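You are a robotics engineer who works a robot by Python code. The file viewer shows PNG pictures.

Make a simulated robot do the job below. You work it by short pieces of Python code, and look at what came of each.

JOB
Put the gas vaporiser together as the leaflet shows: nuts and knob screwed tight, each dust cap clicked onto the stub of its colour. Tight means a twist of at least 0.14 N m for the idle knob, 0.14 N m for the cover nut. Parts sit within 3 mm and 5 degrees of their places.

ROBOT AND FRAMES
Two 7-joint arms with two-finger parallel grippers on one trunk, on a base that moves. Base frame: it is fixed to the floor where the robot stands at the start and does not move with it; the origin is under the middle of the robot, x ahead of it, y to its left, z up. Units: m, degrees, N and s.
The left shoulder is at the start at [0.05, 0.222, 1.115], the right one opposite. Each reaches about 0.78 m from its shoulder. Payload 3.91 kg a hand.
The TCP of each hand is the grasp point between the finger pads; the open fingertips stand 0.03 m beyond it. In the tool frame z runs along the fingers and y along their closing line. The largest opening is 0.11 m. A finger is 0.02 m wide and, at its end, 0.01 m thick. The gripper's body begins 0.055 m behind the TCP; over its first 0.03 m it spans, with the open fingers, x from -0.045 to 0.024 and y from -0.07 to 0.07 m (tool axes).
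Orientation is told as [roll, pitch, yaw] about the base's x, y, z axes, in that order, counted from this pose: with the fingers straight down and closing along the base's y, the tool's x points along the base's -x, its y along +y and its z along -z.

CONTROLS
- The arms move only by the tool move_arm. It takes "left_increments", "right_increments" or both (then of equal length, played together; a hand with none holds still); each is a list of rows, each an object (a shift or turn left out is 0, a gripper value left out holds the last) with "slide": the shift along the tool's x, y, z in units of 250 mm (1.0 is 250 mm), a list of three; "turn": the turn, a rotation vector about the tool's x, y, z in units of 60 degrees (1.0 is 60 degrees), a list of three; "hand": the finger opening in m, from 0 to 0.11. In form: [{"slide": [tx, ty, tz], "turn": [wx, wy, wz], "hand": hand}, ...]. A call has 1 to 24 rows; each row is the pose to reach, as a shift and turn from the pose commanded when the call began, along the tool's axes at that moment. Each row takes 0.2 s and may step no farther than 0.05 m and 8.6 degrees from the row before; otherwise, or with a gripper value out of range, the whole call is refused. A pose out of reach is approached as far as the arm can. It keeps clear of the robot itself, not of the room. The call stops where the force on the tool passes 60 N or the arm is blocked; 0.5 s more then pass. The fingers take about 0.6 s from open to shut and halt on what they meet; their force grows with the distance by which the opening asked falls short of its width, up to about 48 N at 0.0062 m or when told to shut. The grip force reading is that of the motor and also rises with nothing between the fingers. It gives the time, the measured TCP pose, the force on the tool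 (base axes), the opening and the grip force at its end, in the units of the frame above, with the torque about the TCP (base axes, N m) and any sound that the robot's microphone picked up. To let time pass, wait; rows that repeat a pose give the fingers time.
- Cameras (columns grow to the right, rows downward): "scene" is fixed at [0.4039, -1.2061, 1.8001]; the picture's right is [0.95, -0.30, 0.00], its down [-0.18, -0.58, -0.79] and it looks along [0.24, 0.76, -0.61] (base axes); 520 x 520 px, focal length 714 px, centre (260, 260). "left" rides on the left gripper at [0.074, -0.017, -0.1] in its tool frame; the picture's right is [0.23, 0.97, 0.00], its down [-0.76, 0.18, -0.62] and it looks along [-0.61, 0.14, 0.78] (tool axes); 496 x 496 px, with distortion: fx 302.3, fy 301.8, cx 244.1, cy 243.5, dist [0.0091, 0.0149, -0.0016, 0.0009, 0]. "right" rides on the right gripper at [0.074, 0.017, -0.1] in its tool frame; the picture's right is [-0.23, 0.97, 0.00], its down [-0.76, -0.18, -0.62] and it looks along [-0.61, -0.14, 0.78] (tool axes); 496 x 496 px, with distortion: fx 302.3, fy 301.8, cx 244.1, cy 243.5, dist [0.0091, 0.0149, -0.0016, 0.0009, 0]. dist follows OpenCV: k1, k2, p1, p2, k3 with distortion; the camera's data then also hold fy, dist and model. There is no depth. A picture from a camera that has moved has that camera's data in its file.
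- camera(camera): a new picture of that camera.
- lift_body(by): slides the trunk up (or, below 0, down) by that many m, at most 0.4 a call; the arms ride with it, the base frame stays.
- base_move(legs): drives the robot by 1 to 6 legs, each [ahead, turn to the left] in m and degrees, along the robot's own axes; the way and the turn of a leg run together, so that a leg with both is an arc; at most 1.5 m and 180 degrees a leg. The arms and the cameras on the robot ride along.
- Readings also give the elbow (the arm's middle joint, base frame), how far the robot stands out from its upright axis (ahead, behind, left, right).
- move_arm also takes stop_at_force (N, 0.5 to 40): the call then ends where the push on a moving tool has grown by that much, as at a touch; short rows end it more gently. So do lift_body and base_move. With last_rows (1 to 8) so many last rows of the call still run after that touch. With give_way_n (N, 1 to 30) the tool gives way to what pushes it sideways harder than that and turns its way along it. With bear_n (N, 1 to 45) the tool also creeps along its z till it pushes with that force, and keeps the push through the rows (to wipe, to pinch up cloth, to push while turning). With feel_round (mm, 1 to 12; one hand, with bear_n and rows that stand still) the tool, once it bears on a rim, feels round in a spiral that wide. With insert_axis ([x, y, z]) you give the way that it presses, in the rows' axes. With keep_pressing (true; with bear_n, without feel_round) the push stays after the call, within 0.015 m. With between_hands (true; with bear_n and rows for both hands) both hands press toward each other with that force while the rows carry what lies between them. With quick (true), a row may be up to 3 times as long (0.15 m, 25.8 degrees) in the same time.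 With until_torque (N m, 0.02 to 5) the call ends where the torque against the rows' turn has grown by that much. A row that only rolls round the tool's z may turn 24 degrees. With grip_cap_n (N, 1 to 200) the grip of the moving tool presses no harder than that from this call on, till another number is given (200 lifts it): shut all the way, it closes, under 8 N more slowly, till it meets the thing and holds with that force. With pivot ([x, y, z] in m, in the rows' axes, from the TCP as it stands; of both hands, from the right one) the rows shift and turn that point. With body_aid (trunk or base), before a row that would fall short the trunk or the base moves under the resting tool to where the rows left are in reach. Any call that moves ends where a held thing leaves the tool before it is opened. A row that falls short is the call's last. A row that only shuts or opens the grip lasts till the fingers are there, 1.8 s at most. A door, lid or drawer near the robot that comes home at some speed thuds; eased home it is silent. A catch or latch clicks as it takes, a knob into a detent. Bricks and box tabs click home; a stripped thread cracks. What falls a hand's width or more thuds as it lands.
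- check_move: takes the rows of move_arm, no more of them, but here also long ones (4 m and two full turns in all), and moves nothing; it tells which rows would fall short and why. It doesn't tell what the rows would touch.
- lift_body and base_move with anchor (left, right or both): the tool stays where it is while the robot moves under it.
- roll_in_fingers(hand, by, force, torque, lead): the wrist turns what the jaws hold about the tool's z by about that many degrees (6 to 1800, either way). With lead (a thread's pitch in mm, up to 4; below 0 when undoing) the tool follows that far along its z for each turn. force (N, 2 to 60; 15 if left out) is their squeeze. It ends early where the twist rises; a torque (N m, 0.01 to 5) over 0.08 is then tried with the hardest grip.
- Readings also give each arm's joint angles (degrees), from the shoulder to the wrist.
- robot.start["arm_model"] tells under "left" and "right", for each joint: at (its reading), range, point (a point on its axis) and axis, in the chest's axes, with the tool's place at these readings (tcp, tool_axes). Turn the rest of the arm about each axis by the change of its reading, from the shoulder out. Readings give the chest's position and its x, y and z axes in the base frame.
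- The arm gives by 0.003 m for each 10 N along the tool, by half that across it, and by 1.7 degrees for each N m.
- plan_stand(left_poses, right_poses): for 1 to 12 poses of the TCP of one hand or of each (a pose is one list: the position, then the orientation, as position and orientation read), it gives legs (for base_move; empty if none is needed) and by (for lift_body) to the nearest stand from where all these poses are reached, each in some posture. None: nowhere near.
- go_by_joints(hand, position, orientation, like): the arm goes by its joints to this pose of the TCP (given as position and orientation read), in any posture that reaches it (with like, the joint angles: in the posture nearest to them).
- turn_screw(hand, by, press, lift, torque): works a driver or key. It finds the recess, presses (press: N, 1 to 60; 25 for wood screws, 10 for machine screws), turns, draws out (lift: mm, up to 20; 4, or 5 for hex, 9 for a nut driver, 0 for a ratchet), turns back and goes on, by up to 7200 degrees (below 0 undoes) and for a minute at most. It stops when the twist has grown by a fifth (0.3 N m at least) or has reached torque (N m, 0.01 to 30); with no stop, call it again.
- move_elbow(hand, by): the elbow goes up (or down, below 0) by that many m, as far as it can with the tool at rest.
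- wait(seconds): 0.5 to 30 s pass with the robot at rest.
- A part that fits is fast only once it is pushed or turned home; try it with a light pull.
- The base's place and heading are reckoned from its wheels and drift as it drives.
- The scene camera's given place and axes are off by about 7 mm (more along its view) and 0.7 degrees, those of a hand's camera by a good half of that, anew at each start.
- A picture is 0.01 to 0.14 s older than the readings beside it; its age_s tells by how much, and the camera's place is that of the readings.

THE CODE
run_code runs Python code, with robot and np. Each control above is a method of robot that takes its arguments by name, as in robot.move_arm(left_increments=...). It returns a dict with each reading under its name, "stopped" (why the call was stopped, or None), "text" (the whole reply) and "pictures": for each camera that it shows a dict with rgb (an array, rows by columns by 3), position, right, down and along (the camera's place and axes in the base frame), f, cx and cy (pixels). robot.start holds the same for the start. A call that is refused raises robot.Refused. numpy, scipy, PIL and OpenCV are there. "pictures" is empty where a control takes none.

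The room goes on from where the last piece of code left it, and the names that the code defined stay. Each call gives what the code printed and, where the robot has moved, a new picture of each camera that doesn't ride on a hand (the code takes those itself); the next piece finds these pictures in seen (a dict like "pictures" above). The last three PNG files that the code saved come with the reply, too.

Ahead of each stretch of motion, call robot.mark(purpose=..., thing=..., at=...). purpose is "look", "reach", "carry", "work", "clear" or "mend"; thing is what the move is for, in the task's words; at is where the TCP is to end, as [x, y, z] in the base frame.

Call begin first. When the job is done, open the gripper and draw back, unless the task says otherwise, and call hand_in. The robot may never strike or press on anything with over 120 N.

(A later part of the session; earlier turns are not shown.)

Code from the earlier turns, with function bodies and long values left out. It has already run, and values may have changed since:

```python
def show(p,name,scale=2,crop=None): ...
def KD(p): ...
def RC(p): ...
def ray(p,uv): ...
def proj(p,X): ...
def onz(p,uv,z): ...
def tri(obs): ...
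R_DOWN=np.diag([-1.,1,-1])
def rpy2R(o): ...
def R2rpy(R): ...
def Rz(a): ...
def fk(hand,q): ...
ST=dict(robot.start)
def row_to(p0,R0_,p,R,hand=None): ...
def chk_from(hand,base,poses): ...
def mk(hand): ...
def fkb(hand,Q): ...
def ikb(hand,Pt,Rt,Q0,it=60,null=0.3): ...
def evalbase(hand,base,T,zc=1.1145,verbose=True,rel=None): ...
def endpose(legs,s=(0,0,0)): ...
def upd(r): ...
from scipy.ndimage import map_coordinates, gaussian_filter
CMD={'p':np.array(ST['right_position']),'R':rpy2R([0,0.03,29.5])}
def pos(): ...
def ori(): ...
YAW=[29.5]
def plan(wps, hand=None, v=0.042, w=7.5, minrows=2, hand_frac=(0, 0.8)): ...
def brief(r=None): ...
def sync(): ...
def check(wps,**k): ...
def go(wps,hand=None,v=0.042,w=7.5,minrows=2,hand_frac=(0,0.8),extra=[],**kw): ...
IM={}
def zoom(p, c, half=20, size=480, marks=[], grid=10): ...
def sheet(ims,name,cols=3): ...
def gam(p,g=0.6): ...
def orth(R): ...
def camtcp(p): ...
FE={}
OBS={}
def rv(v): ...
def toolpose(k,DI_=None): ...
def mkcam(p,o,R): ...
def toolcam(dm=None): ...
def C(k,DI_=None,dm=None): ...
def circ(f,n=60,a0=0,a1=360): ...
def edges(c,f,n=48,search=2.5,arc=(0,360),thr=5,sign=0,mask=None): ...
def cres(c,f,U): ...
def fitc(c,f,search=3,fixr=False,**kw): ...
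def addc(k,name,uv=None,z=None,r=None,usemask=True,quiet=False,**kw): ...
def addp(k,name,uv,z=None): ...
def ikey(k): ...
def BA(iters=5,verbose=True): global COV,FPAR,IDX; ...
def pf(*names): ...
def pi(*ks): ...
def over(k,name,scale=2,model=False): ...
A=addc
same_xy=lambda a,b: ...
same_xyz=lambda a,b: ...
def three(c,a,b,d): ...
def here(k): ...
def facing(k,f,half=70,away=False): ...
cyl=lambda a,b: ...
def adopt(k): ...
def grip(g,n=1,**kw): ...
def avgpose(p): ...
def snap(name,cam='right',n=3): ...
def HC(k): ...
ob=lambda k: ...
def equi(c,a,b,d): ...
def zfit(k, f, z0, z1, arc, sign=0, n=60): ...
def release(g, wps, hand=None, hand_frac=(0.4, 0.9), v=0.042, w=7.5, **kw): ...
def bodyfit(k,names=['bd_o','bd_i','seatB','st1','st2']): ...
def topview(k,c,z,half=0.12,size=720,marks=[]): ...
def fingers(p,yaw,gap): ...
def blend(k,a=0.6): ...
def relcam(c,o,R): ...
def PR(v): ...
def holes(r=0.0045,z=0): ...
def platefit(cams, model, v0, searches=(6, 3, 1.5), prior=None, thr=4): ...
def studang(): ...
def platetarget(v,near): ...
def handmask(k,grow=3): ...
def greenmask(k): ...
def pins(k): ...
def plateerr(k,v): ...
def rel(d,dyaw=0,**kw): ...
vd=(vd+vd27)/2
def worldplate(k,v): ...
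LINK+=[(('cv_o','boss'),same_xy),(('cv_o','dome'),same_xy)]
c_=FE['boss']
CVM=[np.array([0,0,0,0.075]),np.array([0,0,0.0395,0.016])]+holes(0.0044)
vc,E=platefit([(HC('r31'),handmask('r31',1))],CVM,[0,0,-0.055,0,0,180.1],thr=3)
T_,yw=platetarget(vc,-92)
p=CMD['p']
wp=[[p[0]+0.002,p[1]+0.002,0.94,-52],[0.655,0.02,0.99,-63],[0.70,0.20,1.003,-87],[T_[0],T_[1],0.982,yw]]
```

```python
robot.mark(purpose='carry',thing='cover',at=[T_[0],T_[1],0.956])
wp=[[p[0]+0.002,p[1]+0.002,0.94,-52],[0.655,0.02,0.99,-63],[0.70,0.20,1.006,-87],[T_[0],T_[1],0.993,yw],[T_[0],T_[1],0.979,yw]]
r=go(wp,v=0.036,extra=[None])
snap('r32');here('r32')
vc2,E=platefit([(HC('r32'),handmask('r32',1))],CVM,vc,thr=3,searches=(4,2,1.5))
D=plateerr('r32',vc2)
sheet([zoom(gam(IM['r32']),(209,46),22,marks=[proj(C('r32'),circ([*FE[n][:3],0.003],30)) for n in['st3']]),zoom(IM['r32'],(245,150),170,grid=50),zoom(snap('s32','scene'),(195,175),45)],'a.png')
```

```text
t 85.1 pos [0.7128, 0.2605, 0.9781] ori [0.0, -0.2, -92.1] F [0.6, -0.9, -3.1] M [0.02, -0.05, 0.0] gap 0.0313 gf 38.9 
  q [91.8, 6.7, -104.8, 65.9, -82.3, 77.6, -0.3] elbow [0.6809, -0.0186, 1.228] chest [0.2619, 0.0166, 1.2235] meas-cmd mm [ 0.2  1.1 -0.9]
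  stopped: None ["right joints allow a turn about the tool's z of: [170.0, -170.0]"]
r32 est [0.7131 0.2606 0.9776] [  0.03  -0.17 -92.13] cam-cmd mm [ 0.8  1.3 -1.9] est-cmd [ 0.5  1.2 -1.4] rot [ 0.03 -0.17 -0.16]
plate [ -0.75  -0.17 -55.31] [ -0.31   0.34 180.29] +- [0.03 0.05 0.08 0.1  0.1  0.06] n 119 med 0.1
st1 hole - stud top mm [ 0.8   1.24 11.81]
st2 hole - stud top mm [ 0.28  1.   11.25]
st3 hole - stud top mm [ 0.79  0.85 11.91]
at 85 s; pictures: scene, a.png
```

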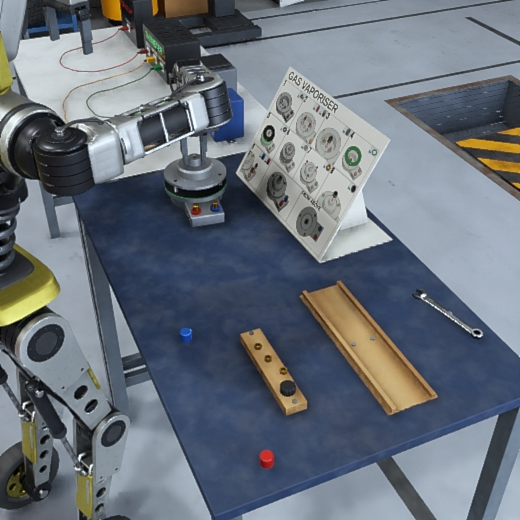

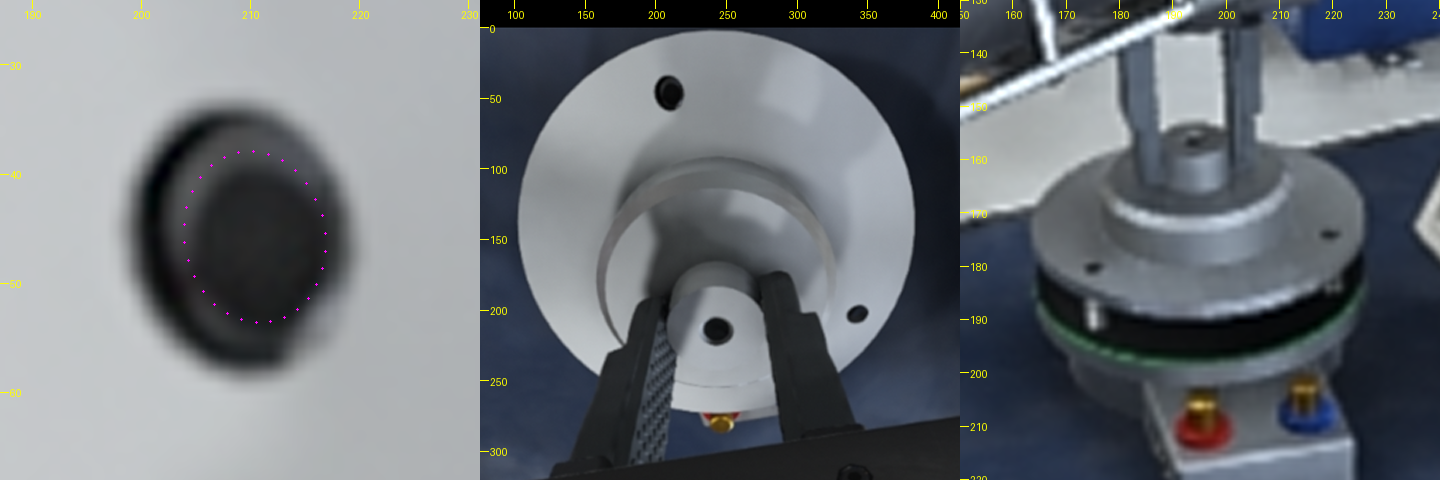

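```python
addp('r32','st3',(211.2,47.4));BA(3);vc=(vc+vc2)/2;D=plateerr('r32',vc)
p=CMD['p'].copy();p[:2]-=0.75*D.mean(0)[:2]
r=go([[p[0],p[1],p[2]-0.0025,YAW[0]+0.2],[p[0],p[1],0.951,YAW[0]+0.2]],v=0.0025,stop_at_force=5)
snap('r33');here('r33')
v2,E=platefit([(HC('r33'),handmask('r33',1))],CVM[:2],vc,searches=(4,2,1.5),thr=3,prior=lambda v:(v[5:]-vc[5:]))
sheet([zoom(gam(IM['r33']),(209,46),22),zoom(IM['r33'],(245,150),170,grid=50),zoom(snap('s33','scene'),(195,175),45)],'a.png')
```

```text
cost 581.0 mount [-0.14  0.64 -0.6   0.05  0.18 -0.03] +- [0.3  0.16 0.79 0.04 0.04 0.05] fingers [0.0096 0.0299 0.0008]
bad: [('l1', 'colR', 16)]
st1 hole - stud top mm [ 0.63  1.85 11.8 ]
st2 hole - stud top mm [ 0.13  1.6  11.26]
st3 hole - stud top mm [ 0.64  1.48 11.87]
t 88.1 pos [0.7138, 0.2585, 0.956] ori [0.1, -0.1, -92.1] F [-1.3, 0.5, -2.5] M [0.09, -0.1, -0.02] gap 0.0313 gf 39.5 
  q [89.7, 6.7, -105.8, 65.6, -83.7, 75.6, -0.3] elbow [0.6798, -0.0176, 1.2192] chest [0.2617, 0.0167, 1.2234] meas-cmd mm [1.6 0.3 5. ]
  stopped: stopped in row 13 (right hand): the force on the tool changed by as much as was asked; the commanded pose now lies on the row's line, as far along as the tool got ["right joints allow a turn about the tool's z of: [170.0, -170.0]", "stopped in row 13 (right hand): the force on the tool changed by as much as was asked; the commanded pose now lies on the row's line, as far along as the tool got"]
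r33 est [0.7132 0.2585 0.956 ] [  0.11  -0.09 -92.12] cam-cmd mm [-1.1  0.1 -0. ] est-cmd [-0.6  0.  -0. ] rot [ 0.11 -0.09 -0.35]
plate [ -0.7   -0.17 -55.24] [ -0.2    0.18 180.29] +- [0.04 0.06 0.09 0.12 0.12 0.5 ] n 84 med 0.1
at 88 s; pictures: scene, a.png
```

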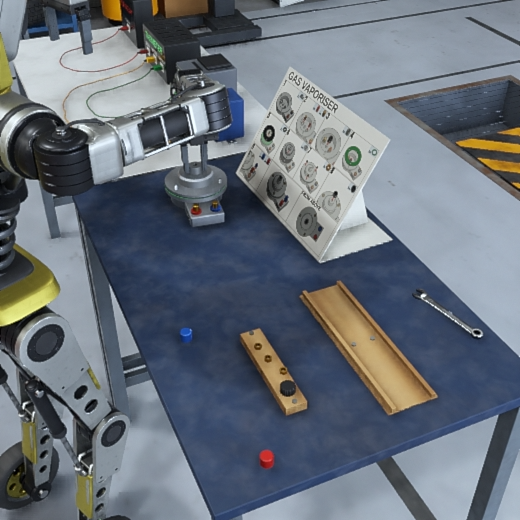

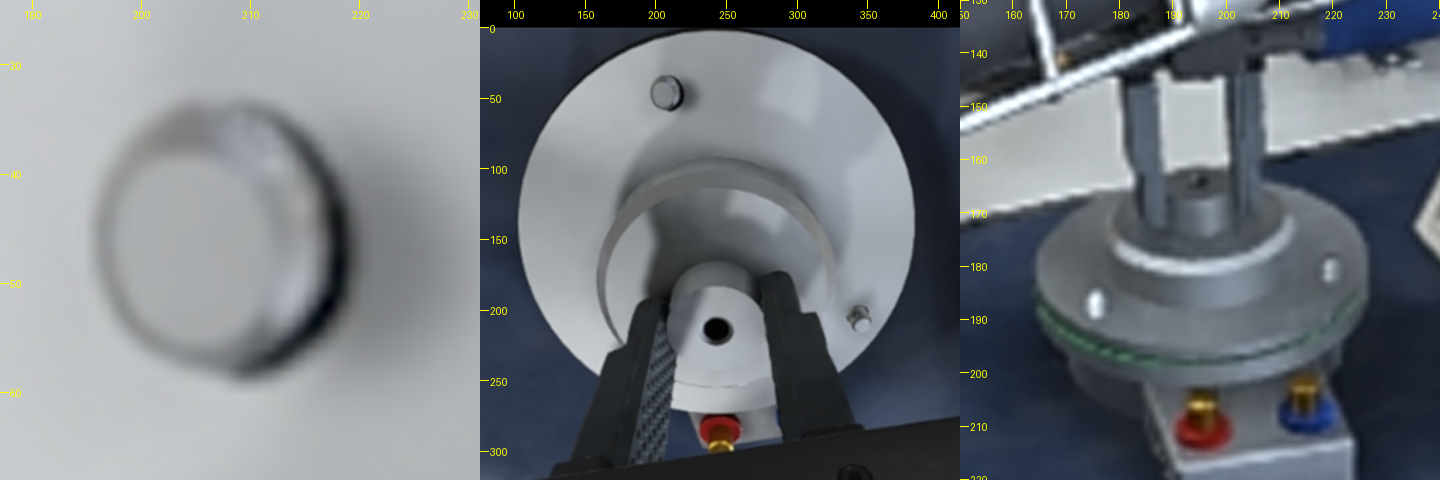

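```python
def hexpts(c,z,af,ang,n=6,e=0,sides=range(6)):
    out=[]
    for i in sides:
        a=np.radians(ang+60*i);nn=np.array([np.cos(a),np.sin(a)]);tt=np.array([-nn[1],nn[0]])
        for s in np.linspace(-0.8,0.8,n): out.append([*(np.array(c[:2])+nn*(af/2+e)+tt*s*af/2/3**.5),z])
    return np.array(out)
def hexfit(c,f,af=0.013,mask=None):
    # angle of a flat's normal (mod 60), from the yellowness of the top face
    img=c['rgb'].astype(float);Y=gaussian_filter((img[...,0]+img[...,1])/2-img[...,2],0.4)
    def sc(v):
        Ua,Ub=[proj(c,hexpts(v[:2],f[2],v[3],v[2],e=e)) for e in(-0.0005,0.0005)]
        d=map_coordinates(Y,Ua[:,::-1].T,order=1)-map_coordinates(Y,Ub[:,::-1].T,order=1)
        if mask is not None: d=d[~mask[Ub[:,1].round().astype(int).clip(0,495),Ub[:,0].round().astype(int).clip(0,495)]]
        return d.mean()
    an=np.arange(0,60,0.5);s=[sc([f[0],f[1],a,af]) for a in an];a=an[np.argmax(s)]
    afs=np.arange(0.011,0.015,0.0001);af=afs[np.argmax([sc([f[0],f[1],a,x]) for x in afs])]
    return float(a),round(float(af),4),round(float(max(s)),1),round(float(min(s)),1)
pf('nut1','nut2','nut3');ims=[]
for k,n in[('r2','nut1'),('r2','nut2'),('r3','nut2'),('r3','nut3')]:
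    h=hexfit(C(k),FE[n]);print(k,n,h)
    ims.append(topview(k,FE[n],FE[n][2],0.015,400,marks=[hexpts(FE[n],0,h[1],h[0],2)]))
ims.append(zoom(IM['r25'],(58,307),16,400));ims.append(zoom(gam(IM['r3']),(177,155),28,400))
sheet(ims,'a.png')
```

```text
nut1     [ 0.6886 -0.3063  0.8725  0.0038] +- [0.32 0.5  1.08 0.11]
nut2     [ 0.6963 -0.3415  0.873   0.0041] +- [0.31 0.35 0.91 0.05]
nut3     [ 0.7122 -0.3786  0.8716  0.0041] +- [0.35 0.35 0.93 0.05]
r2 nut1 (16.0, 0.0141, 12.9, 11.5)
r2 nut2 (37.0, 0.0141, 9.5, 8.4)
r3 nut2 (39.5, 0.0131, 30.7, 23.0)
r3 nut3 (48.0, 0.0133, 31.2, 25.3)
at 88 s; pictures: a.png
```

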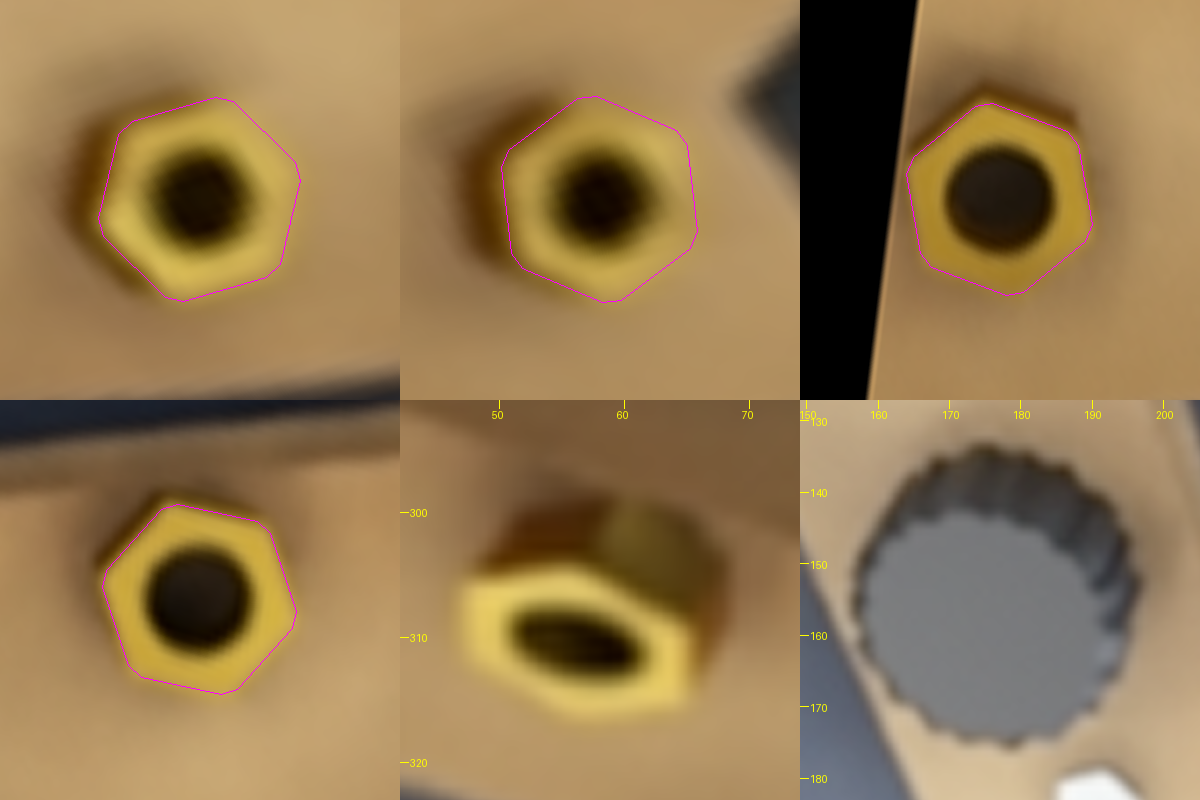

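```python
CMD['p']=np.array([0.7127,0.2588,0.956]);p=CMD['p'];YAW[0]=-92.0;CMD['R']=rpy2R([0.05,-0.05,-92.0])
n_=FE['nut1']
wp=[[p[0],p[1],0.978,YAW[0]],[0.715,0.19,0.992,-95],[0.71,-0.10,0.96,-117],[0.692,-0.28,0.935,-132],[n_[0],n_[1],0.917,-134]]
check(wp)
robot.mark(purpose='reach',thing='cover nut',at=[n_[0],n_[1],0.897])
r=release(0.042,wp,hand=0.024,hand_frac=(0.3,0.9))
snap('r34');here('r34');show(IM['r34'],'right.png')
for n in['nut1','nut2','nut3']:A('r34',n,search=3)
BA(3);pf('nut1','nut2','nut3');here('r34');print(hexfit(C('r34'),FE['nut1']))
sheet([zoom(IM['r34'],(243,182),25,700),zoom(snap('l34','left'),(85,145),60,700)],'a.png')
```

```text
16 every row is in reach
t 92.0 pos [0.6908, -0.3054, 0.917] ori [-0.2, -0.3, -133.7] F [0.4, 0.1, 0.2] M [0.04, -0.04, 0.02] gap 0.0234 gf 0.0 
  q [96.9, 114.8, -118.4, 117.5, -103.2, 72.2, -11.3] elbow [0.4592, -0.447, 1.2032] chest [0.2616, 0.0165, 1.2237] meas-cmd mm [ 2.2  0.9 -0. ]
  stopped: None ["right joints allow a turn about the tool's z of: [200.0, -160.0]"]
r34 est [ 0.6906 -0.3056  0.9175] [  -0.16   -0.27 -133.75] cam-cmd mm [1.7 0.4 1. ] est-cmd [1.9 0.6 0.5] rot [-0.16 -0.27  0.25]
r34 nut1 [ 0.6881 -0.305   0.8725  0.004 ] 48 0.08
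r34 nut2 [ 0.6963 -0.3415  0.873   0.0041] 0 9
r34 nut3 [ 0.7118 -0.3786  0.8716  0.004 ] 48 0.09
cost 598.1 mount [-0.08  0.7  -0.61  0.06  0.16 -0.02] +- [0.29 0.16 0.79 0.04 0.04 0.05] fingers [0.0096 0.0299 0.0008]
bad: [('l1', 'colR', 16)]
nut1     [ 0.6888 -0.3055  0.8732  0.004 ] +- [0.3  0.38 0.94 0.05]
nut2     [ 0.6963 -0.3414  0.8729  0.0041] +- [0.3  0.33 0.9  0.05]
nut3     [ 0.7123 -0.3786  0.8722  0.0041] +- [0.31 0.34 0.89 0.04]
r34 est [ 0.6907 -0.3064  0.917 ] [  -0.17   -0.26 -133.73] cam-cmd mm [1.7 0.4 1. ] est-cmd [ 2.1 -0.2  0. ] rot [-0.17 -0.26  0.27]
(14.5, 0.0133, 36.3, 28.8)
at 92 s; pictures: scene, right.png, a.png
```

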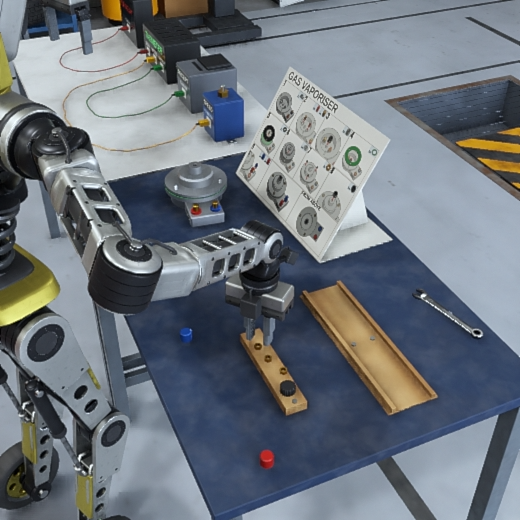

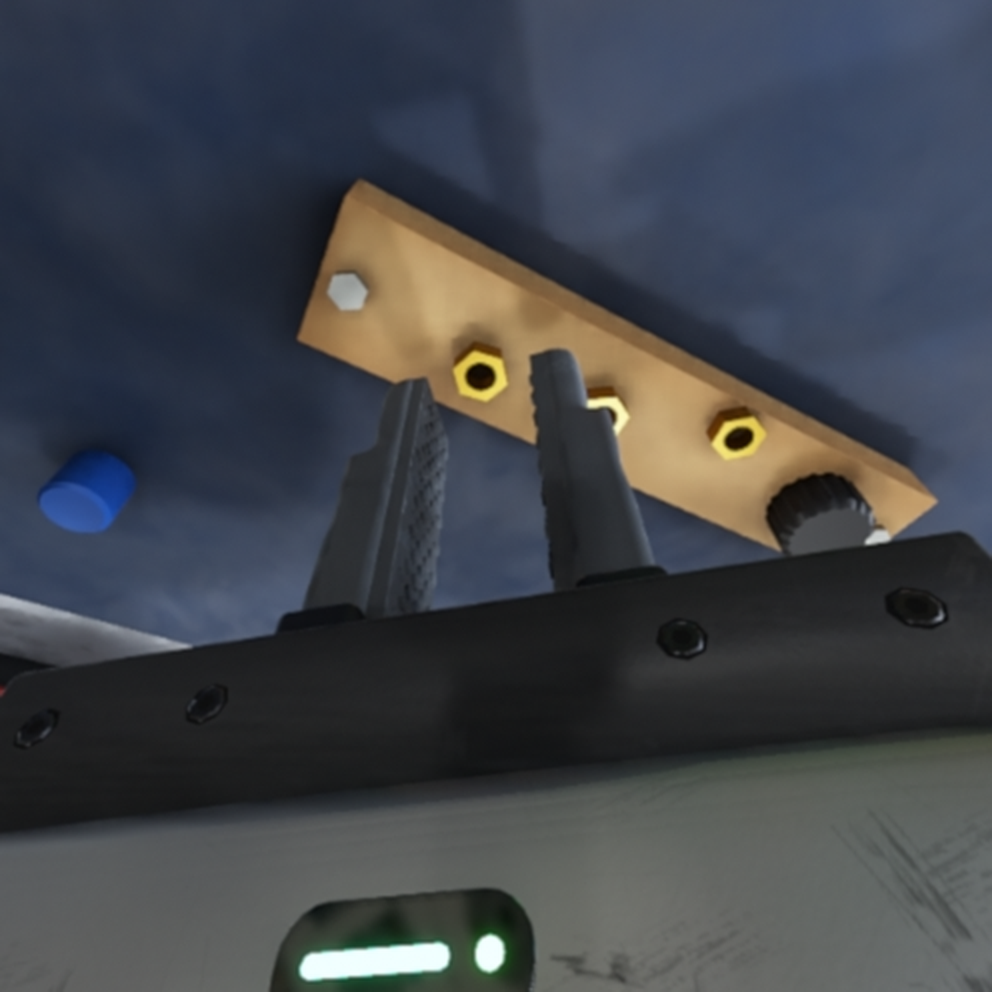

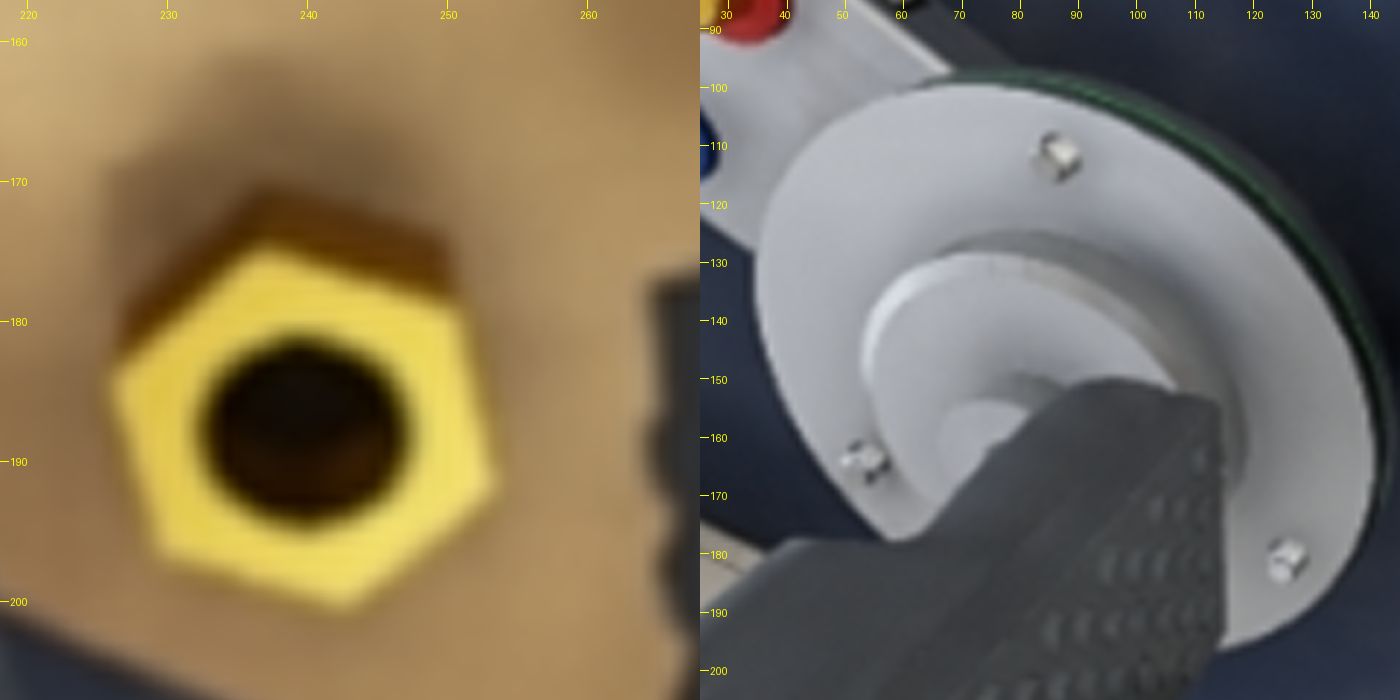

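```python
A('r34','blue',search=3);BA(3);pf('blue')
X=onz(C('r34'),(236.7,174.5),0.873);print([(z,np.round(proj(C('r34'),[X[0],X[1],z]),1)) for z in(0.866,0.867,0.868)])
blend('r34',0.8);n_=FE['nut1'];CMD['R']=rpy2R([-0.1,-0.15,-133.8])
r=go([[n_[0],n_[1],0.898,-135.5]],v=0.015,extra=[None,0.0,None],grip_cap_n=25)
snap('r35');here('r35')
fn,U,e=fitc(HC('r35'),[0,0,-0.025,0.004],search=4,mask=handmask('r35',0));print(fn,len(U),e)
sheet([zoom(gam(IM['r35']),(243,200),30,700,marks=[U]),zoom(snap('s35','scene'),(258,343),18,700)],'a.png')
```

```text
r34 blue [ 0.5727 -0.2227  0.8671  0.011 ] 42 0.22
cost 604.8 mount [-0.08  0.71 -0.63  0.06  0.16 -0.02] +- [0.29 0.16 0.79 0.04 0.04 0.05] fingers [0.0096 0.0299 0.0008]
bad: [('l1', 'colR', 16)]
blue     [ 0.5721 -0.2222  0.8669  0.011 ] +- [0.35 0.34 0.88 0.07]
[(0.866, array([237. , 168.6])), (0.867, array([237. , 169.5])), (0.868, array([236.9, 170.3]))]
r34 est [ 0.6908 -0.3062  0.9173] [  -0.17   -0.25 -133.75] cam-cmd mm [1.7 0.4 1. ] est-cmd [2.2 0.  0.3] rot [-0.17 -0.25  0.25]
t 94.2 pos [0.6898, -0.3049, 0.8983] ori [0.3, 0.1, -135.7] F [0.1, -0.1, 0.5] M [0.01, 0.01, 0.02] gap 0.0123 gf 26.1 
  q [97.6, 114.0, -123.0, 116.6, -105.4, 68.2, -8.3] elbow [0.4622, -0.4454, 1.1994] chest [0.2617, 0.0165, 1.2236] meas-cmd mm [1.  0.4 0.3]
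  stopped: None ['left_mean force: [-0.07, -0.05, 0.0]', 'right_mean force: [-0.17, 0.14, -0.11]', "right joints allow a turn about the tool's z of: [200.0, -160.0]"]
r35 est [ 0.6893 -0.3051  0.8984] [   0.23    0.2  -135.73] cam-cmd mm [-0.1  0.1  0.6] est-cmd [0.5 0.3 0.4] rot [ 0.23  0.2  -0.23]
[ 0.0005 -0.0002 -0.025   0.0041] 42 0.08974266214397457
at 94 s; pictures: scene, a.png
```

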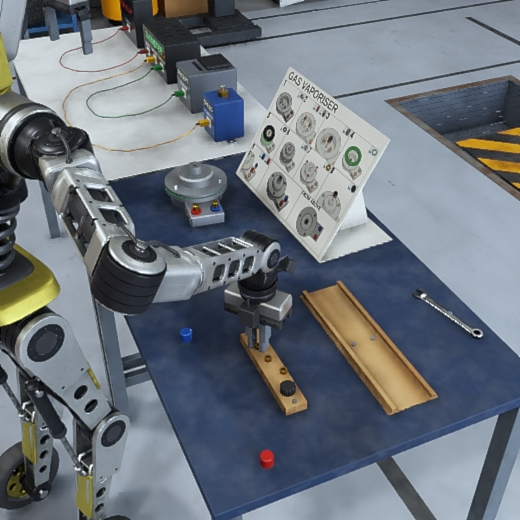

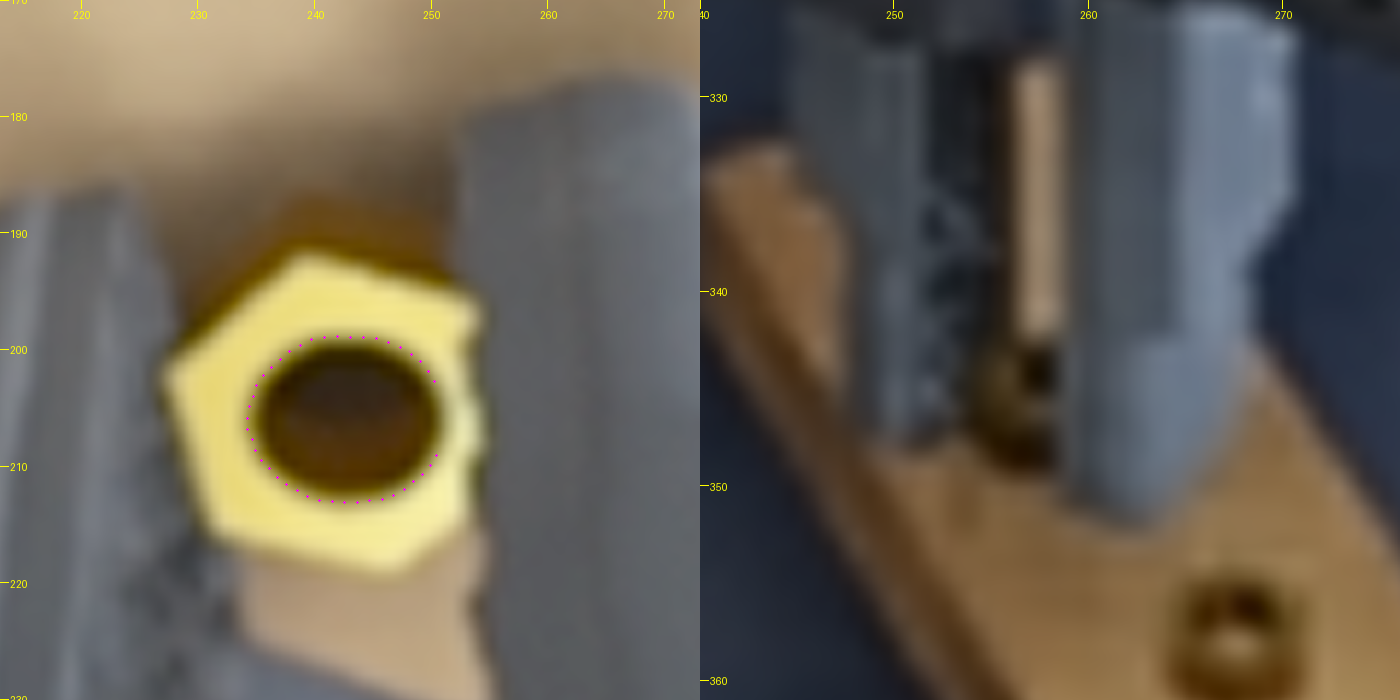

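```python
def nuttarget(st,fn,yaw): return FE[st][:2]-(Rz(yaw)@[fn[0],fn[1],0])[:2]
yw=-121.7;T_=nuttarget('st1',fn,yw);p=CMD['p'];CMD['R']=rpy2R([0.1,0.05,-135.6])
robot.mark(purpose='carry',thing='cover nut',at=[T_[0],T_[1],0.938])
r=go([[p[0],p[1]+0.004,0.925,-135.5],[0.69,-0.2,0.962,-132],[0.675,0.1,0.975,-125],[0.66,0.21,0.972,yw],[T_[0],T_[1],0.96,yw],[T_[0],T_[1],0.947,yw]],extra=[None])
snap('r36');here('r36');show(IM['r36'],'right.png')
```

```text
t 97.7 pos [0.6585, 0.2293, 0.9484] ori [0.2, -0.1, -121.7] F [-0.3, -0.6, 0.0] M [0.04, -0.01, 0.01] gap 0.0123 gf 25.5 
  q [89.9, 12.0, -106.1, 84.0, -88.5, 74.1, 43.0] elbow [0.6915, -0.047, 1.2192] chest [0.2618, 0.0164, 1.2234] meas-cmd mm [ 0.5 -1.8  1.4]
  stopped: None ["right joints allow a turn about the tool's z of: [130.0, -210.0]"]
r36 est [0.658  0.2296 0.9481] [   0.13   -0.05 -121.69] cam-cmd mm [-0.4 -1.3  0.8] est-cmd [ 0.  -1.5  1.1] rot [ 0.13 -0.05  0.01]
at 98 s; pictures: scene, right.png
```

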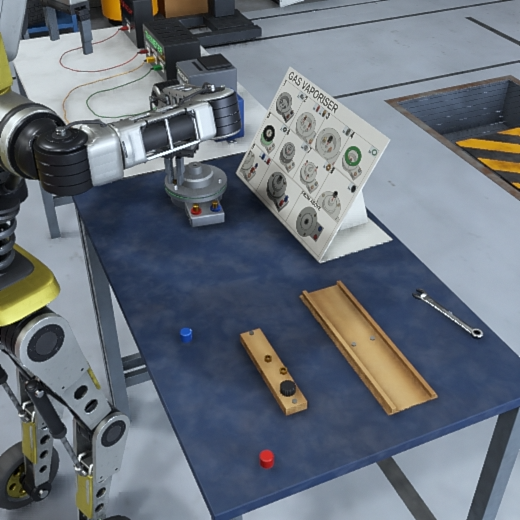

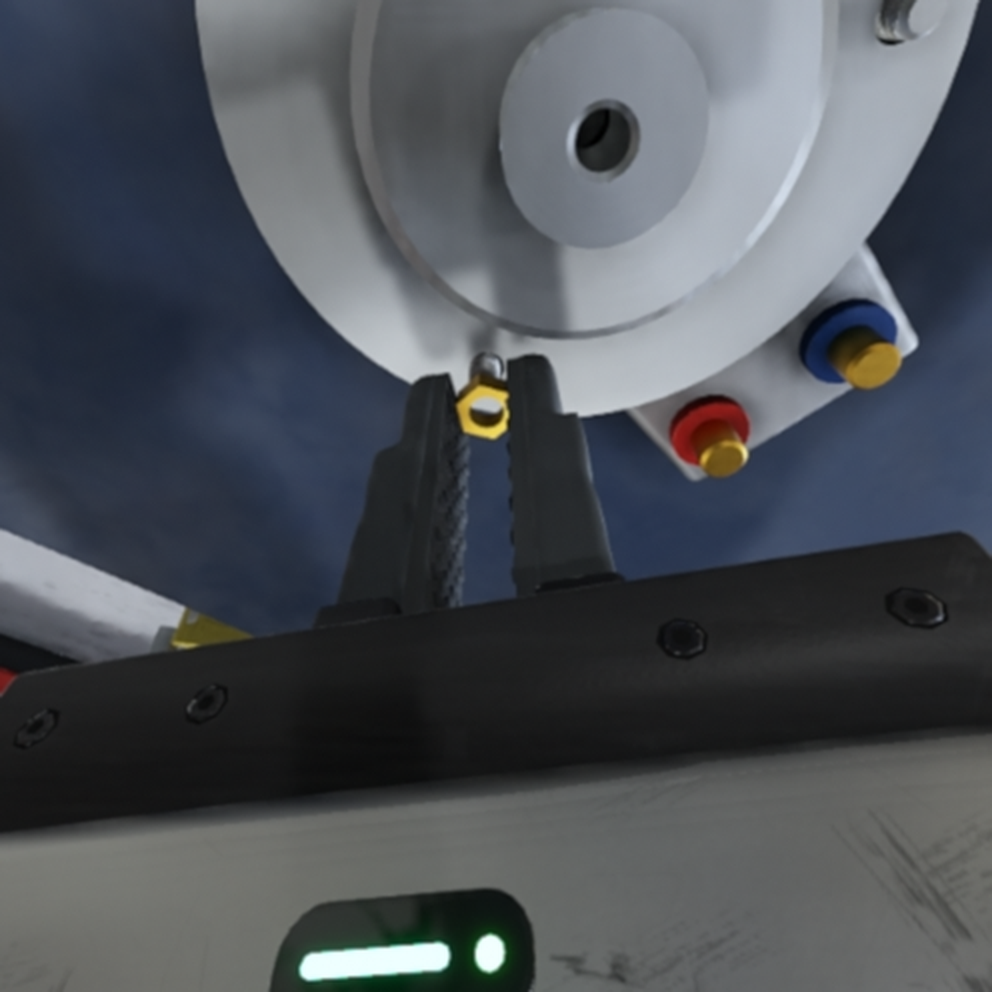

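```python
b=FE['bd_o']
FE['Co']=np.r_[b[:2],0.9003,0.0751];FE['Cb']=np.r_[b[:2],0.9398,0.016];FE['Ch']=np.r_[b[:2],0.9398,0.0055];FE['Cd']=np.r_[b[:2],0.922,0.039]
FE['stubR']=np.r_[FE['colR'][:2],0.897,0.007];FE['stubB']=np.r_[FE['colB'][:2],0.897,0.007]
LINK+=[(('Co','Cb'),same_xy),(('Co','Cd'),same_xy),(('Cb','Ch'),same_xyz),(('Co','bd_o'),lambda a,b:(a-b)[:2]/0.0004),
 (('Co','cv_o','Cb','boss','Cd','dome'),lambda a,b,c,d,e,f:np.r_[a[3]-b[3],c[3]-d[3],e[3]-f[3],(c-a-d+b)[2],(e-a-f+b)[2]]/0.00015)]
for k in [kk for kk in OBS if kk[1] in('colR','colB')]: del OBS[k]
def coverfit(k,names=['Co','Cb'],quiet=True,ba=True):
    for n in names: A(k,n,search=4,n=120 if n=='Co' else 48,thr=2,quiet=quiet,sign=-1 if n=='Co' else 0)
    if ba: BA(3)
coverfit('r36',['Co','Cb','Ch'],False,False)
A('r36','stubR',(362,229),search=1.5,arc=facing('r36',FE['stubR'],100,True));A('r36','stubB',(437,182.5),search=1.5,arc=facing('r36',FE['stubB'],100,True))
addp('l1','stubR',(23.3,85));addp('l1','stubB',(11.3,110.8));addp('r1','stubR',(266.8,139.2));addp('r1','stubB',(257.7,163.8));addp('s1','stubR',(195.2,204.8));addp('s1','stubB',(214.5,202))
BA(4);pf('bd_o','Co','Cb','Ch','stubR','stubB','st1');here('r36')
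fn2,U,e=fitc(HC('r36'),fn,search=1.5,mask=handmask('r36',0));print(fn2)
def nuterr(k,st,fn,zb=-0.0305):
    t,Rt=toolpose(k);d=t+Rt@R_DOWN@[fn[0],fn[1],zb]-FE[st][:3];print('held - target mm',np.round(d*1000,2));return d
d=nuterr('r36','st1',fn)
sheet([zoom(IM['r36'],(243,196),30,700,marks=[proj(C('r36'),circ([*FE['st1'][:2],z,r_],30)) for z,r_ in[(0.9003,0.004),(0.9103,0.003)]]),zoom(IM['r36'],(300,130),200,700,marks=ob('r36'),grid=50)],'a.png')
```

```text
r36 Co [0.7127 0.2587 0.9003 0.0753] 52 0.13
r36 Cb [0.7128 0.2585 0.9398 0.0161] 39 0.18
r36 Ch [0.713  0.2593 0.9398 0.0049] 26 0.31
r36 stubR [0.6866 0.1546 0.897  0.007 ] 47 0.16
r36 stubB [0.7323 0.1527 0.897  0.0063] 42 0.15
cost 606.4 mount [-0.11  0.67 -0.54  0.05  0.16 -0.02] +- [0.28 0.15 0.78 0.03 0.04 0.05] fingers [0.0096 0.0299 0.0008]
bad: []
bd_o     [0.7124 0.2601 0.8907 0.0753] +- [0.17 0.27 0.82 0.12]
Co       [0.7125 0.2594 0.9011 0.075 ] +- [0.31 0.39 0.96 0.18]
Cb       [0.7125 0.2594 0.9408 0.016 ] +- [0.31 0.4  1.   0.07]
Ch       [0.7127 0.2601 0.9406 0.0049] +- [0.32 0.4  1.02 0.04]
stubR    [0.686  0.1532 0.895  0.007 ] +- [0.31 0.44 0.95 0.12]
stubB    [0.7324 0.1516 0.8953 0.0064] +- [0.33 0.46 0.97 0.11]
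st1      [0.6575 0.2306 0.9105 0.0031] +- [0.2  0.29 0.82 0.03]
r36 est [0.6578 0.2303 0.9485] [   0.14   -0.06 -121.68] cam-cmd mm [-0.4 -1.3  0.8] est-cmd [-0.2 -0.8  1.5] rot [ 0.14 -0.06  0.02]
[ 0.0003 -0.0001 -0.025   0.0043]
held - target mm [-0.08 -0.67  7.48]
at 98 s; pictures: a.png
```

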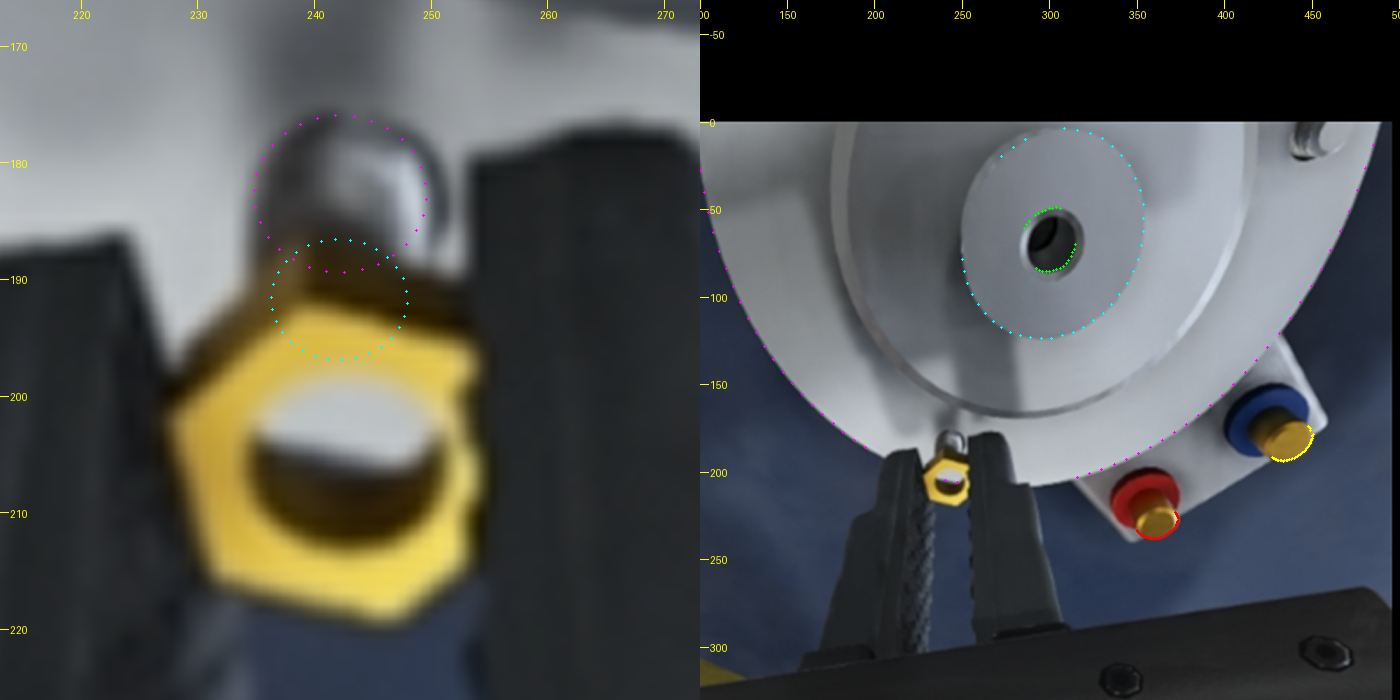

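```python
del OBS['r36','Ch'];LINK[:]=[l for l in LINK if 'Ch' not in l[0]]
CMD['p'][2]+=0.001
p=CMD['p'].copy();p[:2]-=0.6*d[:2]
r=go([[p[0],p[1],p[2]-0.003,yw],[p[0],p[1],0.931,yw]],v=0.0025,stop_at_force=3)
snap('r37');coverfit('r37');here('r37');d=nuterr('r37','st1',fn)
fn2,U,e=fitc(HC('r37'),fn,search=1.5,mask=handmask('r37',0));print(fn2)
sheet([zoom(gam(IM['r37'],0.8),(243,200),25,700),zoom(snap('s37','scene'),(176,182),18,700)],'a.png')
```

```text
t 99.7 pos [0.658, 0.2315, 0.9367] ori [0.2, 0.0, -121.7] F [-0.7, -0.1, 0.4] M [0.01, -0.04, -0.02] gap 0.0123 gf 25.6 
  q [88.7, 11.6, -106.7, 83.1, -89.4, 73.1, 42.9] elbow [0.69, -0.0448, 1.2137] chest [0.2617, 0.0165, 1.2234] meas-cmd mm [-0.1  0.   5.7]
  stopped: stopped in row 7 (right hand): the force on the tool changed by as much as was asked; the commanded pose now lies on the row's line, as far along as the tool got ["right joints allow a turn about the tool's z of: [130.0, -210.0]", "stopped in row 7 (right hand): the force on the tool changed by as much as was asked; the commanded pose now lies on the row's line, as far along as the tool got"]
cost 586.7 mount [-0.1   0.67 -0.53  0.05  0.15 -0.02] +- [0.28 0.15 0.78 0.03 0.04 0.05] fingers [0.0096 0.0299 0.0008]
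bad: []
r37 est [0.6577 0.231  0.9367] [   0.18   -0.04 -121.71] cam-cmd mm [-0.4 -1.5 -1.3] est-cmd [-0.3 -0.5 -0. ] rot [ 0.18 -0.04 -0.01]
held - target mm [-0.2   0.1  -4.35]
[ 0.0007 -0.0003 -0.025   0.0038]
at 100 s; pictures: scene, a.png
```

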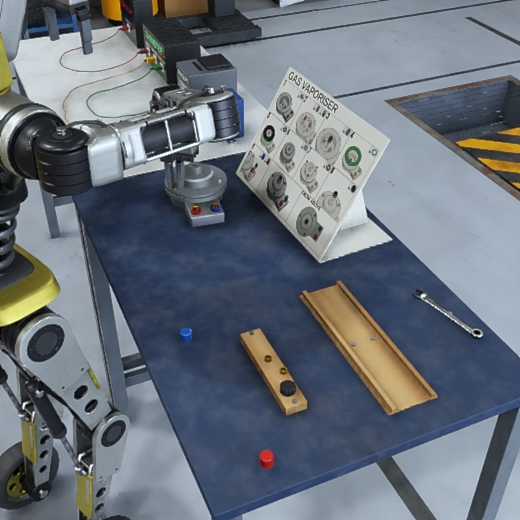

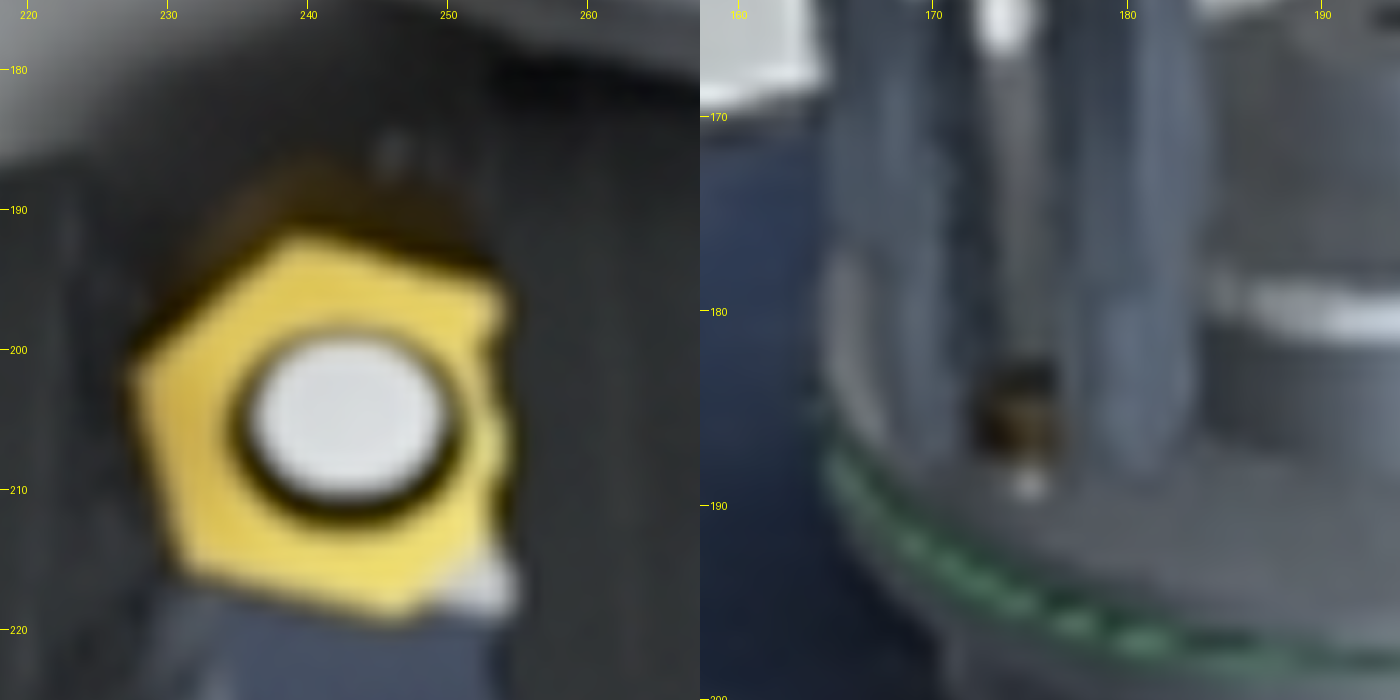

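```python
def rows_abs(seq):
    # seq: (xyz, yaw, hand); rolls are about the tool's own z
    rows=[]
    for p,y,h in seq:
        d={'slide':list(map(float,CMD['R'].T@(np.array(p)-CMD['p'])/0.25)),'turn':[0,0,float((YAW[0]-y)/60)]}
        if h is not None:d['hand']=h
        rows.append(d)
    return rows
def run_abs(seq,quiet=False,**kw):
    r=upd(robot.move_arm(right_increments=rows_abs(seq),**kw));p,y,h=seq[-1]
    if r['stopped']: y=y+((ori()[2]-y+180)%360-180)
    CMD['R']=CMD['R']@Rz(YAW[0]-y);CMD['p']=np.array(p,float);YAW[0]=y
    if quiet: print('t',ST['clock'],ST['right_position'],ori()[2],'F',ST['right_wrist_force'],'M',ST['right_moment'],'gap',ST['right_finger_gap'],ST['right_finger_force'],r['stopped'] or '',[l for l in r['text'].split('\n') if l.split(':')[0] not in robot.start and 'allow' not in l and 'stopped' not in l] or '')
    else: brief(r)
    return r
robot.mark(purpose='work',thing='cover nut',at=[*FE['st1'][:2],0.932])
CMD['p']=toolpose('r37')[0].copy();p=CMD['p'].copy();Z=np.array([0,0,1.])
r=run_abs([(p-Z*0.0008,yw-5,None)]+[(p-Z*(0.0008+0.00007*i),yw-5-55*i/4,None) for i in(1,2,3,4)],until_torque=0.15)
snap('r38');coverfit('r38');here('r38');d=nuterr('r38','st1',fn)
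sheet([zoom(gam(IM['r38'],0.8),(243,200),25,700),zoom(gam(IM['r38'],0.7),(243,190),70,700)],'a.png')
```

```text
t 101.1 pos [0.6581, 0.2314, 0.9365] ori [0.2, 0.1, 178.4] F [0.4, 0.0, 2.6] M [0.01, 0.01, 0.0] gap 0.0124 gf 26.5 
  q [88.2, 11.7, -106.2, 83.0, -89.8, 73.6, 102.7] elbow [0.6912, -0.0425, 1.2081] chest [0.2615, 0.0164, 1.2234] meas-cmd mm [0.4 0.4 0.9]
  stopped: None ["right joints allow a turn about the tool's z of: [70.0, -270.0]"]
cost 593.5 mount [-0.15  0.71 -0.51  0.06  0.16 -0.01] +- [0.26 0.15 0.77 0.03 0.04 0.05] fingers [0.0096 0.0299 0.0008]
bad: []
r38 est [0.6579 0.2308 0.9366] [  0.16   0.1  178.37] cam-cmd mm [ 0.9 -0.4  1.2] est-cmd [ 0.2 -0.2  1. ] rot [0.16 0.1  0.07]
held - target mm [-0.12  0.39 -4.44]
at 101 s; pictures: scene, a.png
```

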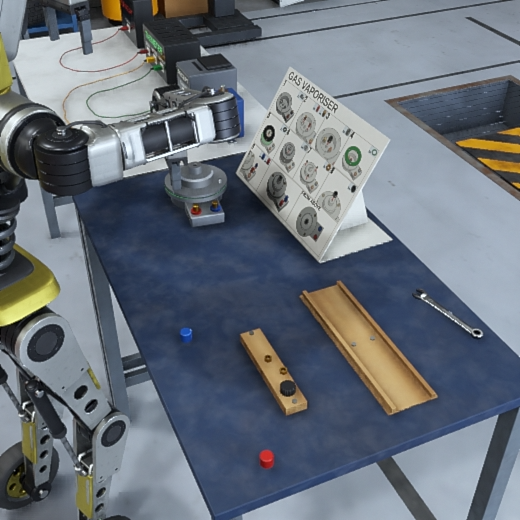

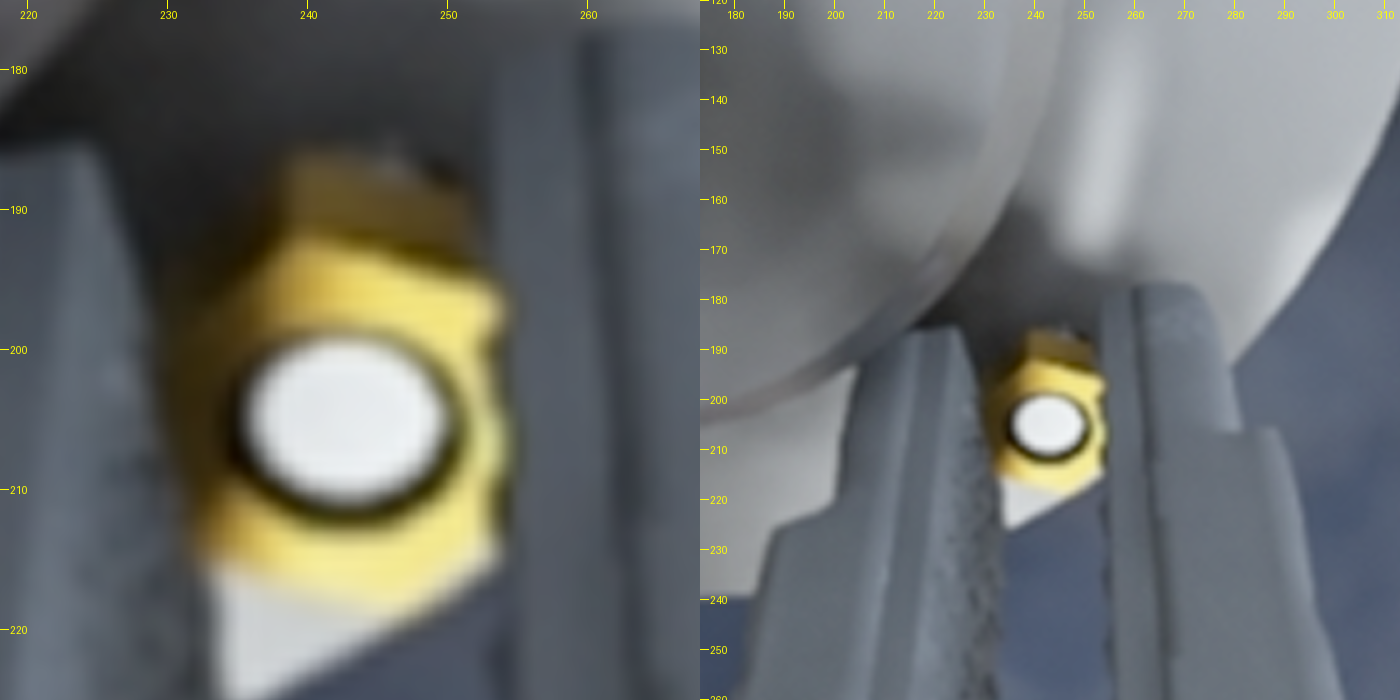

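```python
def cycles(n,xy,y0,pitch=0.00125,zmin=0.9322,op=0.019,last_turn=True):
    seq=[];p=CMD['p'].copy();y=YAW[0]
    for c in range(n):
        seq.append((p.copy(),y,op));p1=np.r_[xy,p[2]]
        seq+=[(p+(p1-p)*a,y+(y0-y)*a,None) for a in(0.37,0.76,1)];p=p1
        seq.append((p.copy(),y0,0.0));y=y0
        if c<n-1 or last_turn:
            p1=np.r_[xy,max(zmin,p[2]-pitch/6)]
            seq+=[(p+(p1-p)*a,y0-60*a,None) for a in(0.33,0.72,1)];p=p1;y=y0-60
    return seq
def nutstate(k,st):
    c=C(k);m=handmask(k,0)
    f,U,e=fitc(c,FE[st],search=2,sign=-1,fixr=True,mask=m)
    img=c['rgb'].astype(float);Y=gaussian_filter((img[...,0]+img[...,1])/2-img[...,2],0.4);best=[]
    for z in np.arange(0.904,0.914,0.0001):
        for a in np.arange(0,60,2.):
            Ua,Ub=[proj(c,hexpts(f,z,0.0131,a,n=4,e=e)) for e in(-0.0004,0.0004)]
            d=map_coordinates(Y,Ua[:,::-1].T,order=1)-map_coordinates(Y,Ub[:,::-1].T,order=1)
            best.append((d.mean(),z,a))
    s,z,a=max(best);print(k,'stud at',f[:2],len(U),'nut top',round(z,4),'flat angle',a,'score',round(s,1))
    return zoom(gam(IM[k],0.8),proj(c,f[:3]),25,600,marks=[U,proj(c,hexpts(f,z,0.0131,a))])
xy=FE['st1'][:2].copy()
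r=run_abs(cycles(3,xy,yw))
snap('r39');coverfit('r39');here('r39')
sheet([nutstate(k,'st1') for k in['r37','r38','r39']],'a.png')
```

```text
t 109.4 pos [0.6576, 0.2301, 0.9357] ori [-0.1, 0.1, 178.3] F [-1.2, 3.7, -0.9] M [0.05, -0.01, 0.01] gap 0.0126 gf 23.1 
  q [87.7, 11.9, -106.4, 83.4, -90.6, 72.9, 103.2] elbow [0.6929, -0.0434, 1.2101] chest [0.261, 0.0171, 1.2278] meas-cmd mm [ 0.1 -0.4  0.7]
  stopped: None ["right joints allow a turn about the tool's z of: [70.0, -270.0]"]
cost 600.9 mount [-0.19  0.71 -0.46  0.07  0.16 -0.01] +- [0.25 0.14 0.76 0.03 0.04 0.05] fingers [0.0096 0.0299 0.0008]
bad: []
r39 est [0.6573 0.2305 0.9349] [ -0.15   0.16 178.33] cam-cmd mm [0.  0.2 0.4] est-cmd [-0.2 -0.1 -0.1] rot [-0.15  0.16  0.03]
r37 stud at [0.6573 0.2305] 48 nut top 0.9113 flat angle 32.0 score 41.2
r38 stud at [0.6573 0.231 ] 48 nut top 0.911 flat angle 32.0 score 27.4
r39 stud at [0.6573 0.2308] 48 nut top 0.9106 flat angle 30.0 score 27.8
at 109 s; pictures: scene, a.png
```

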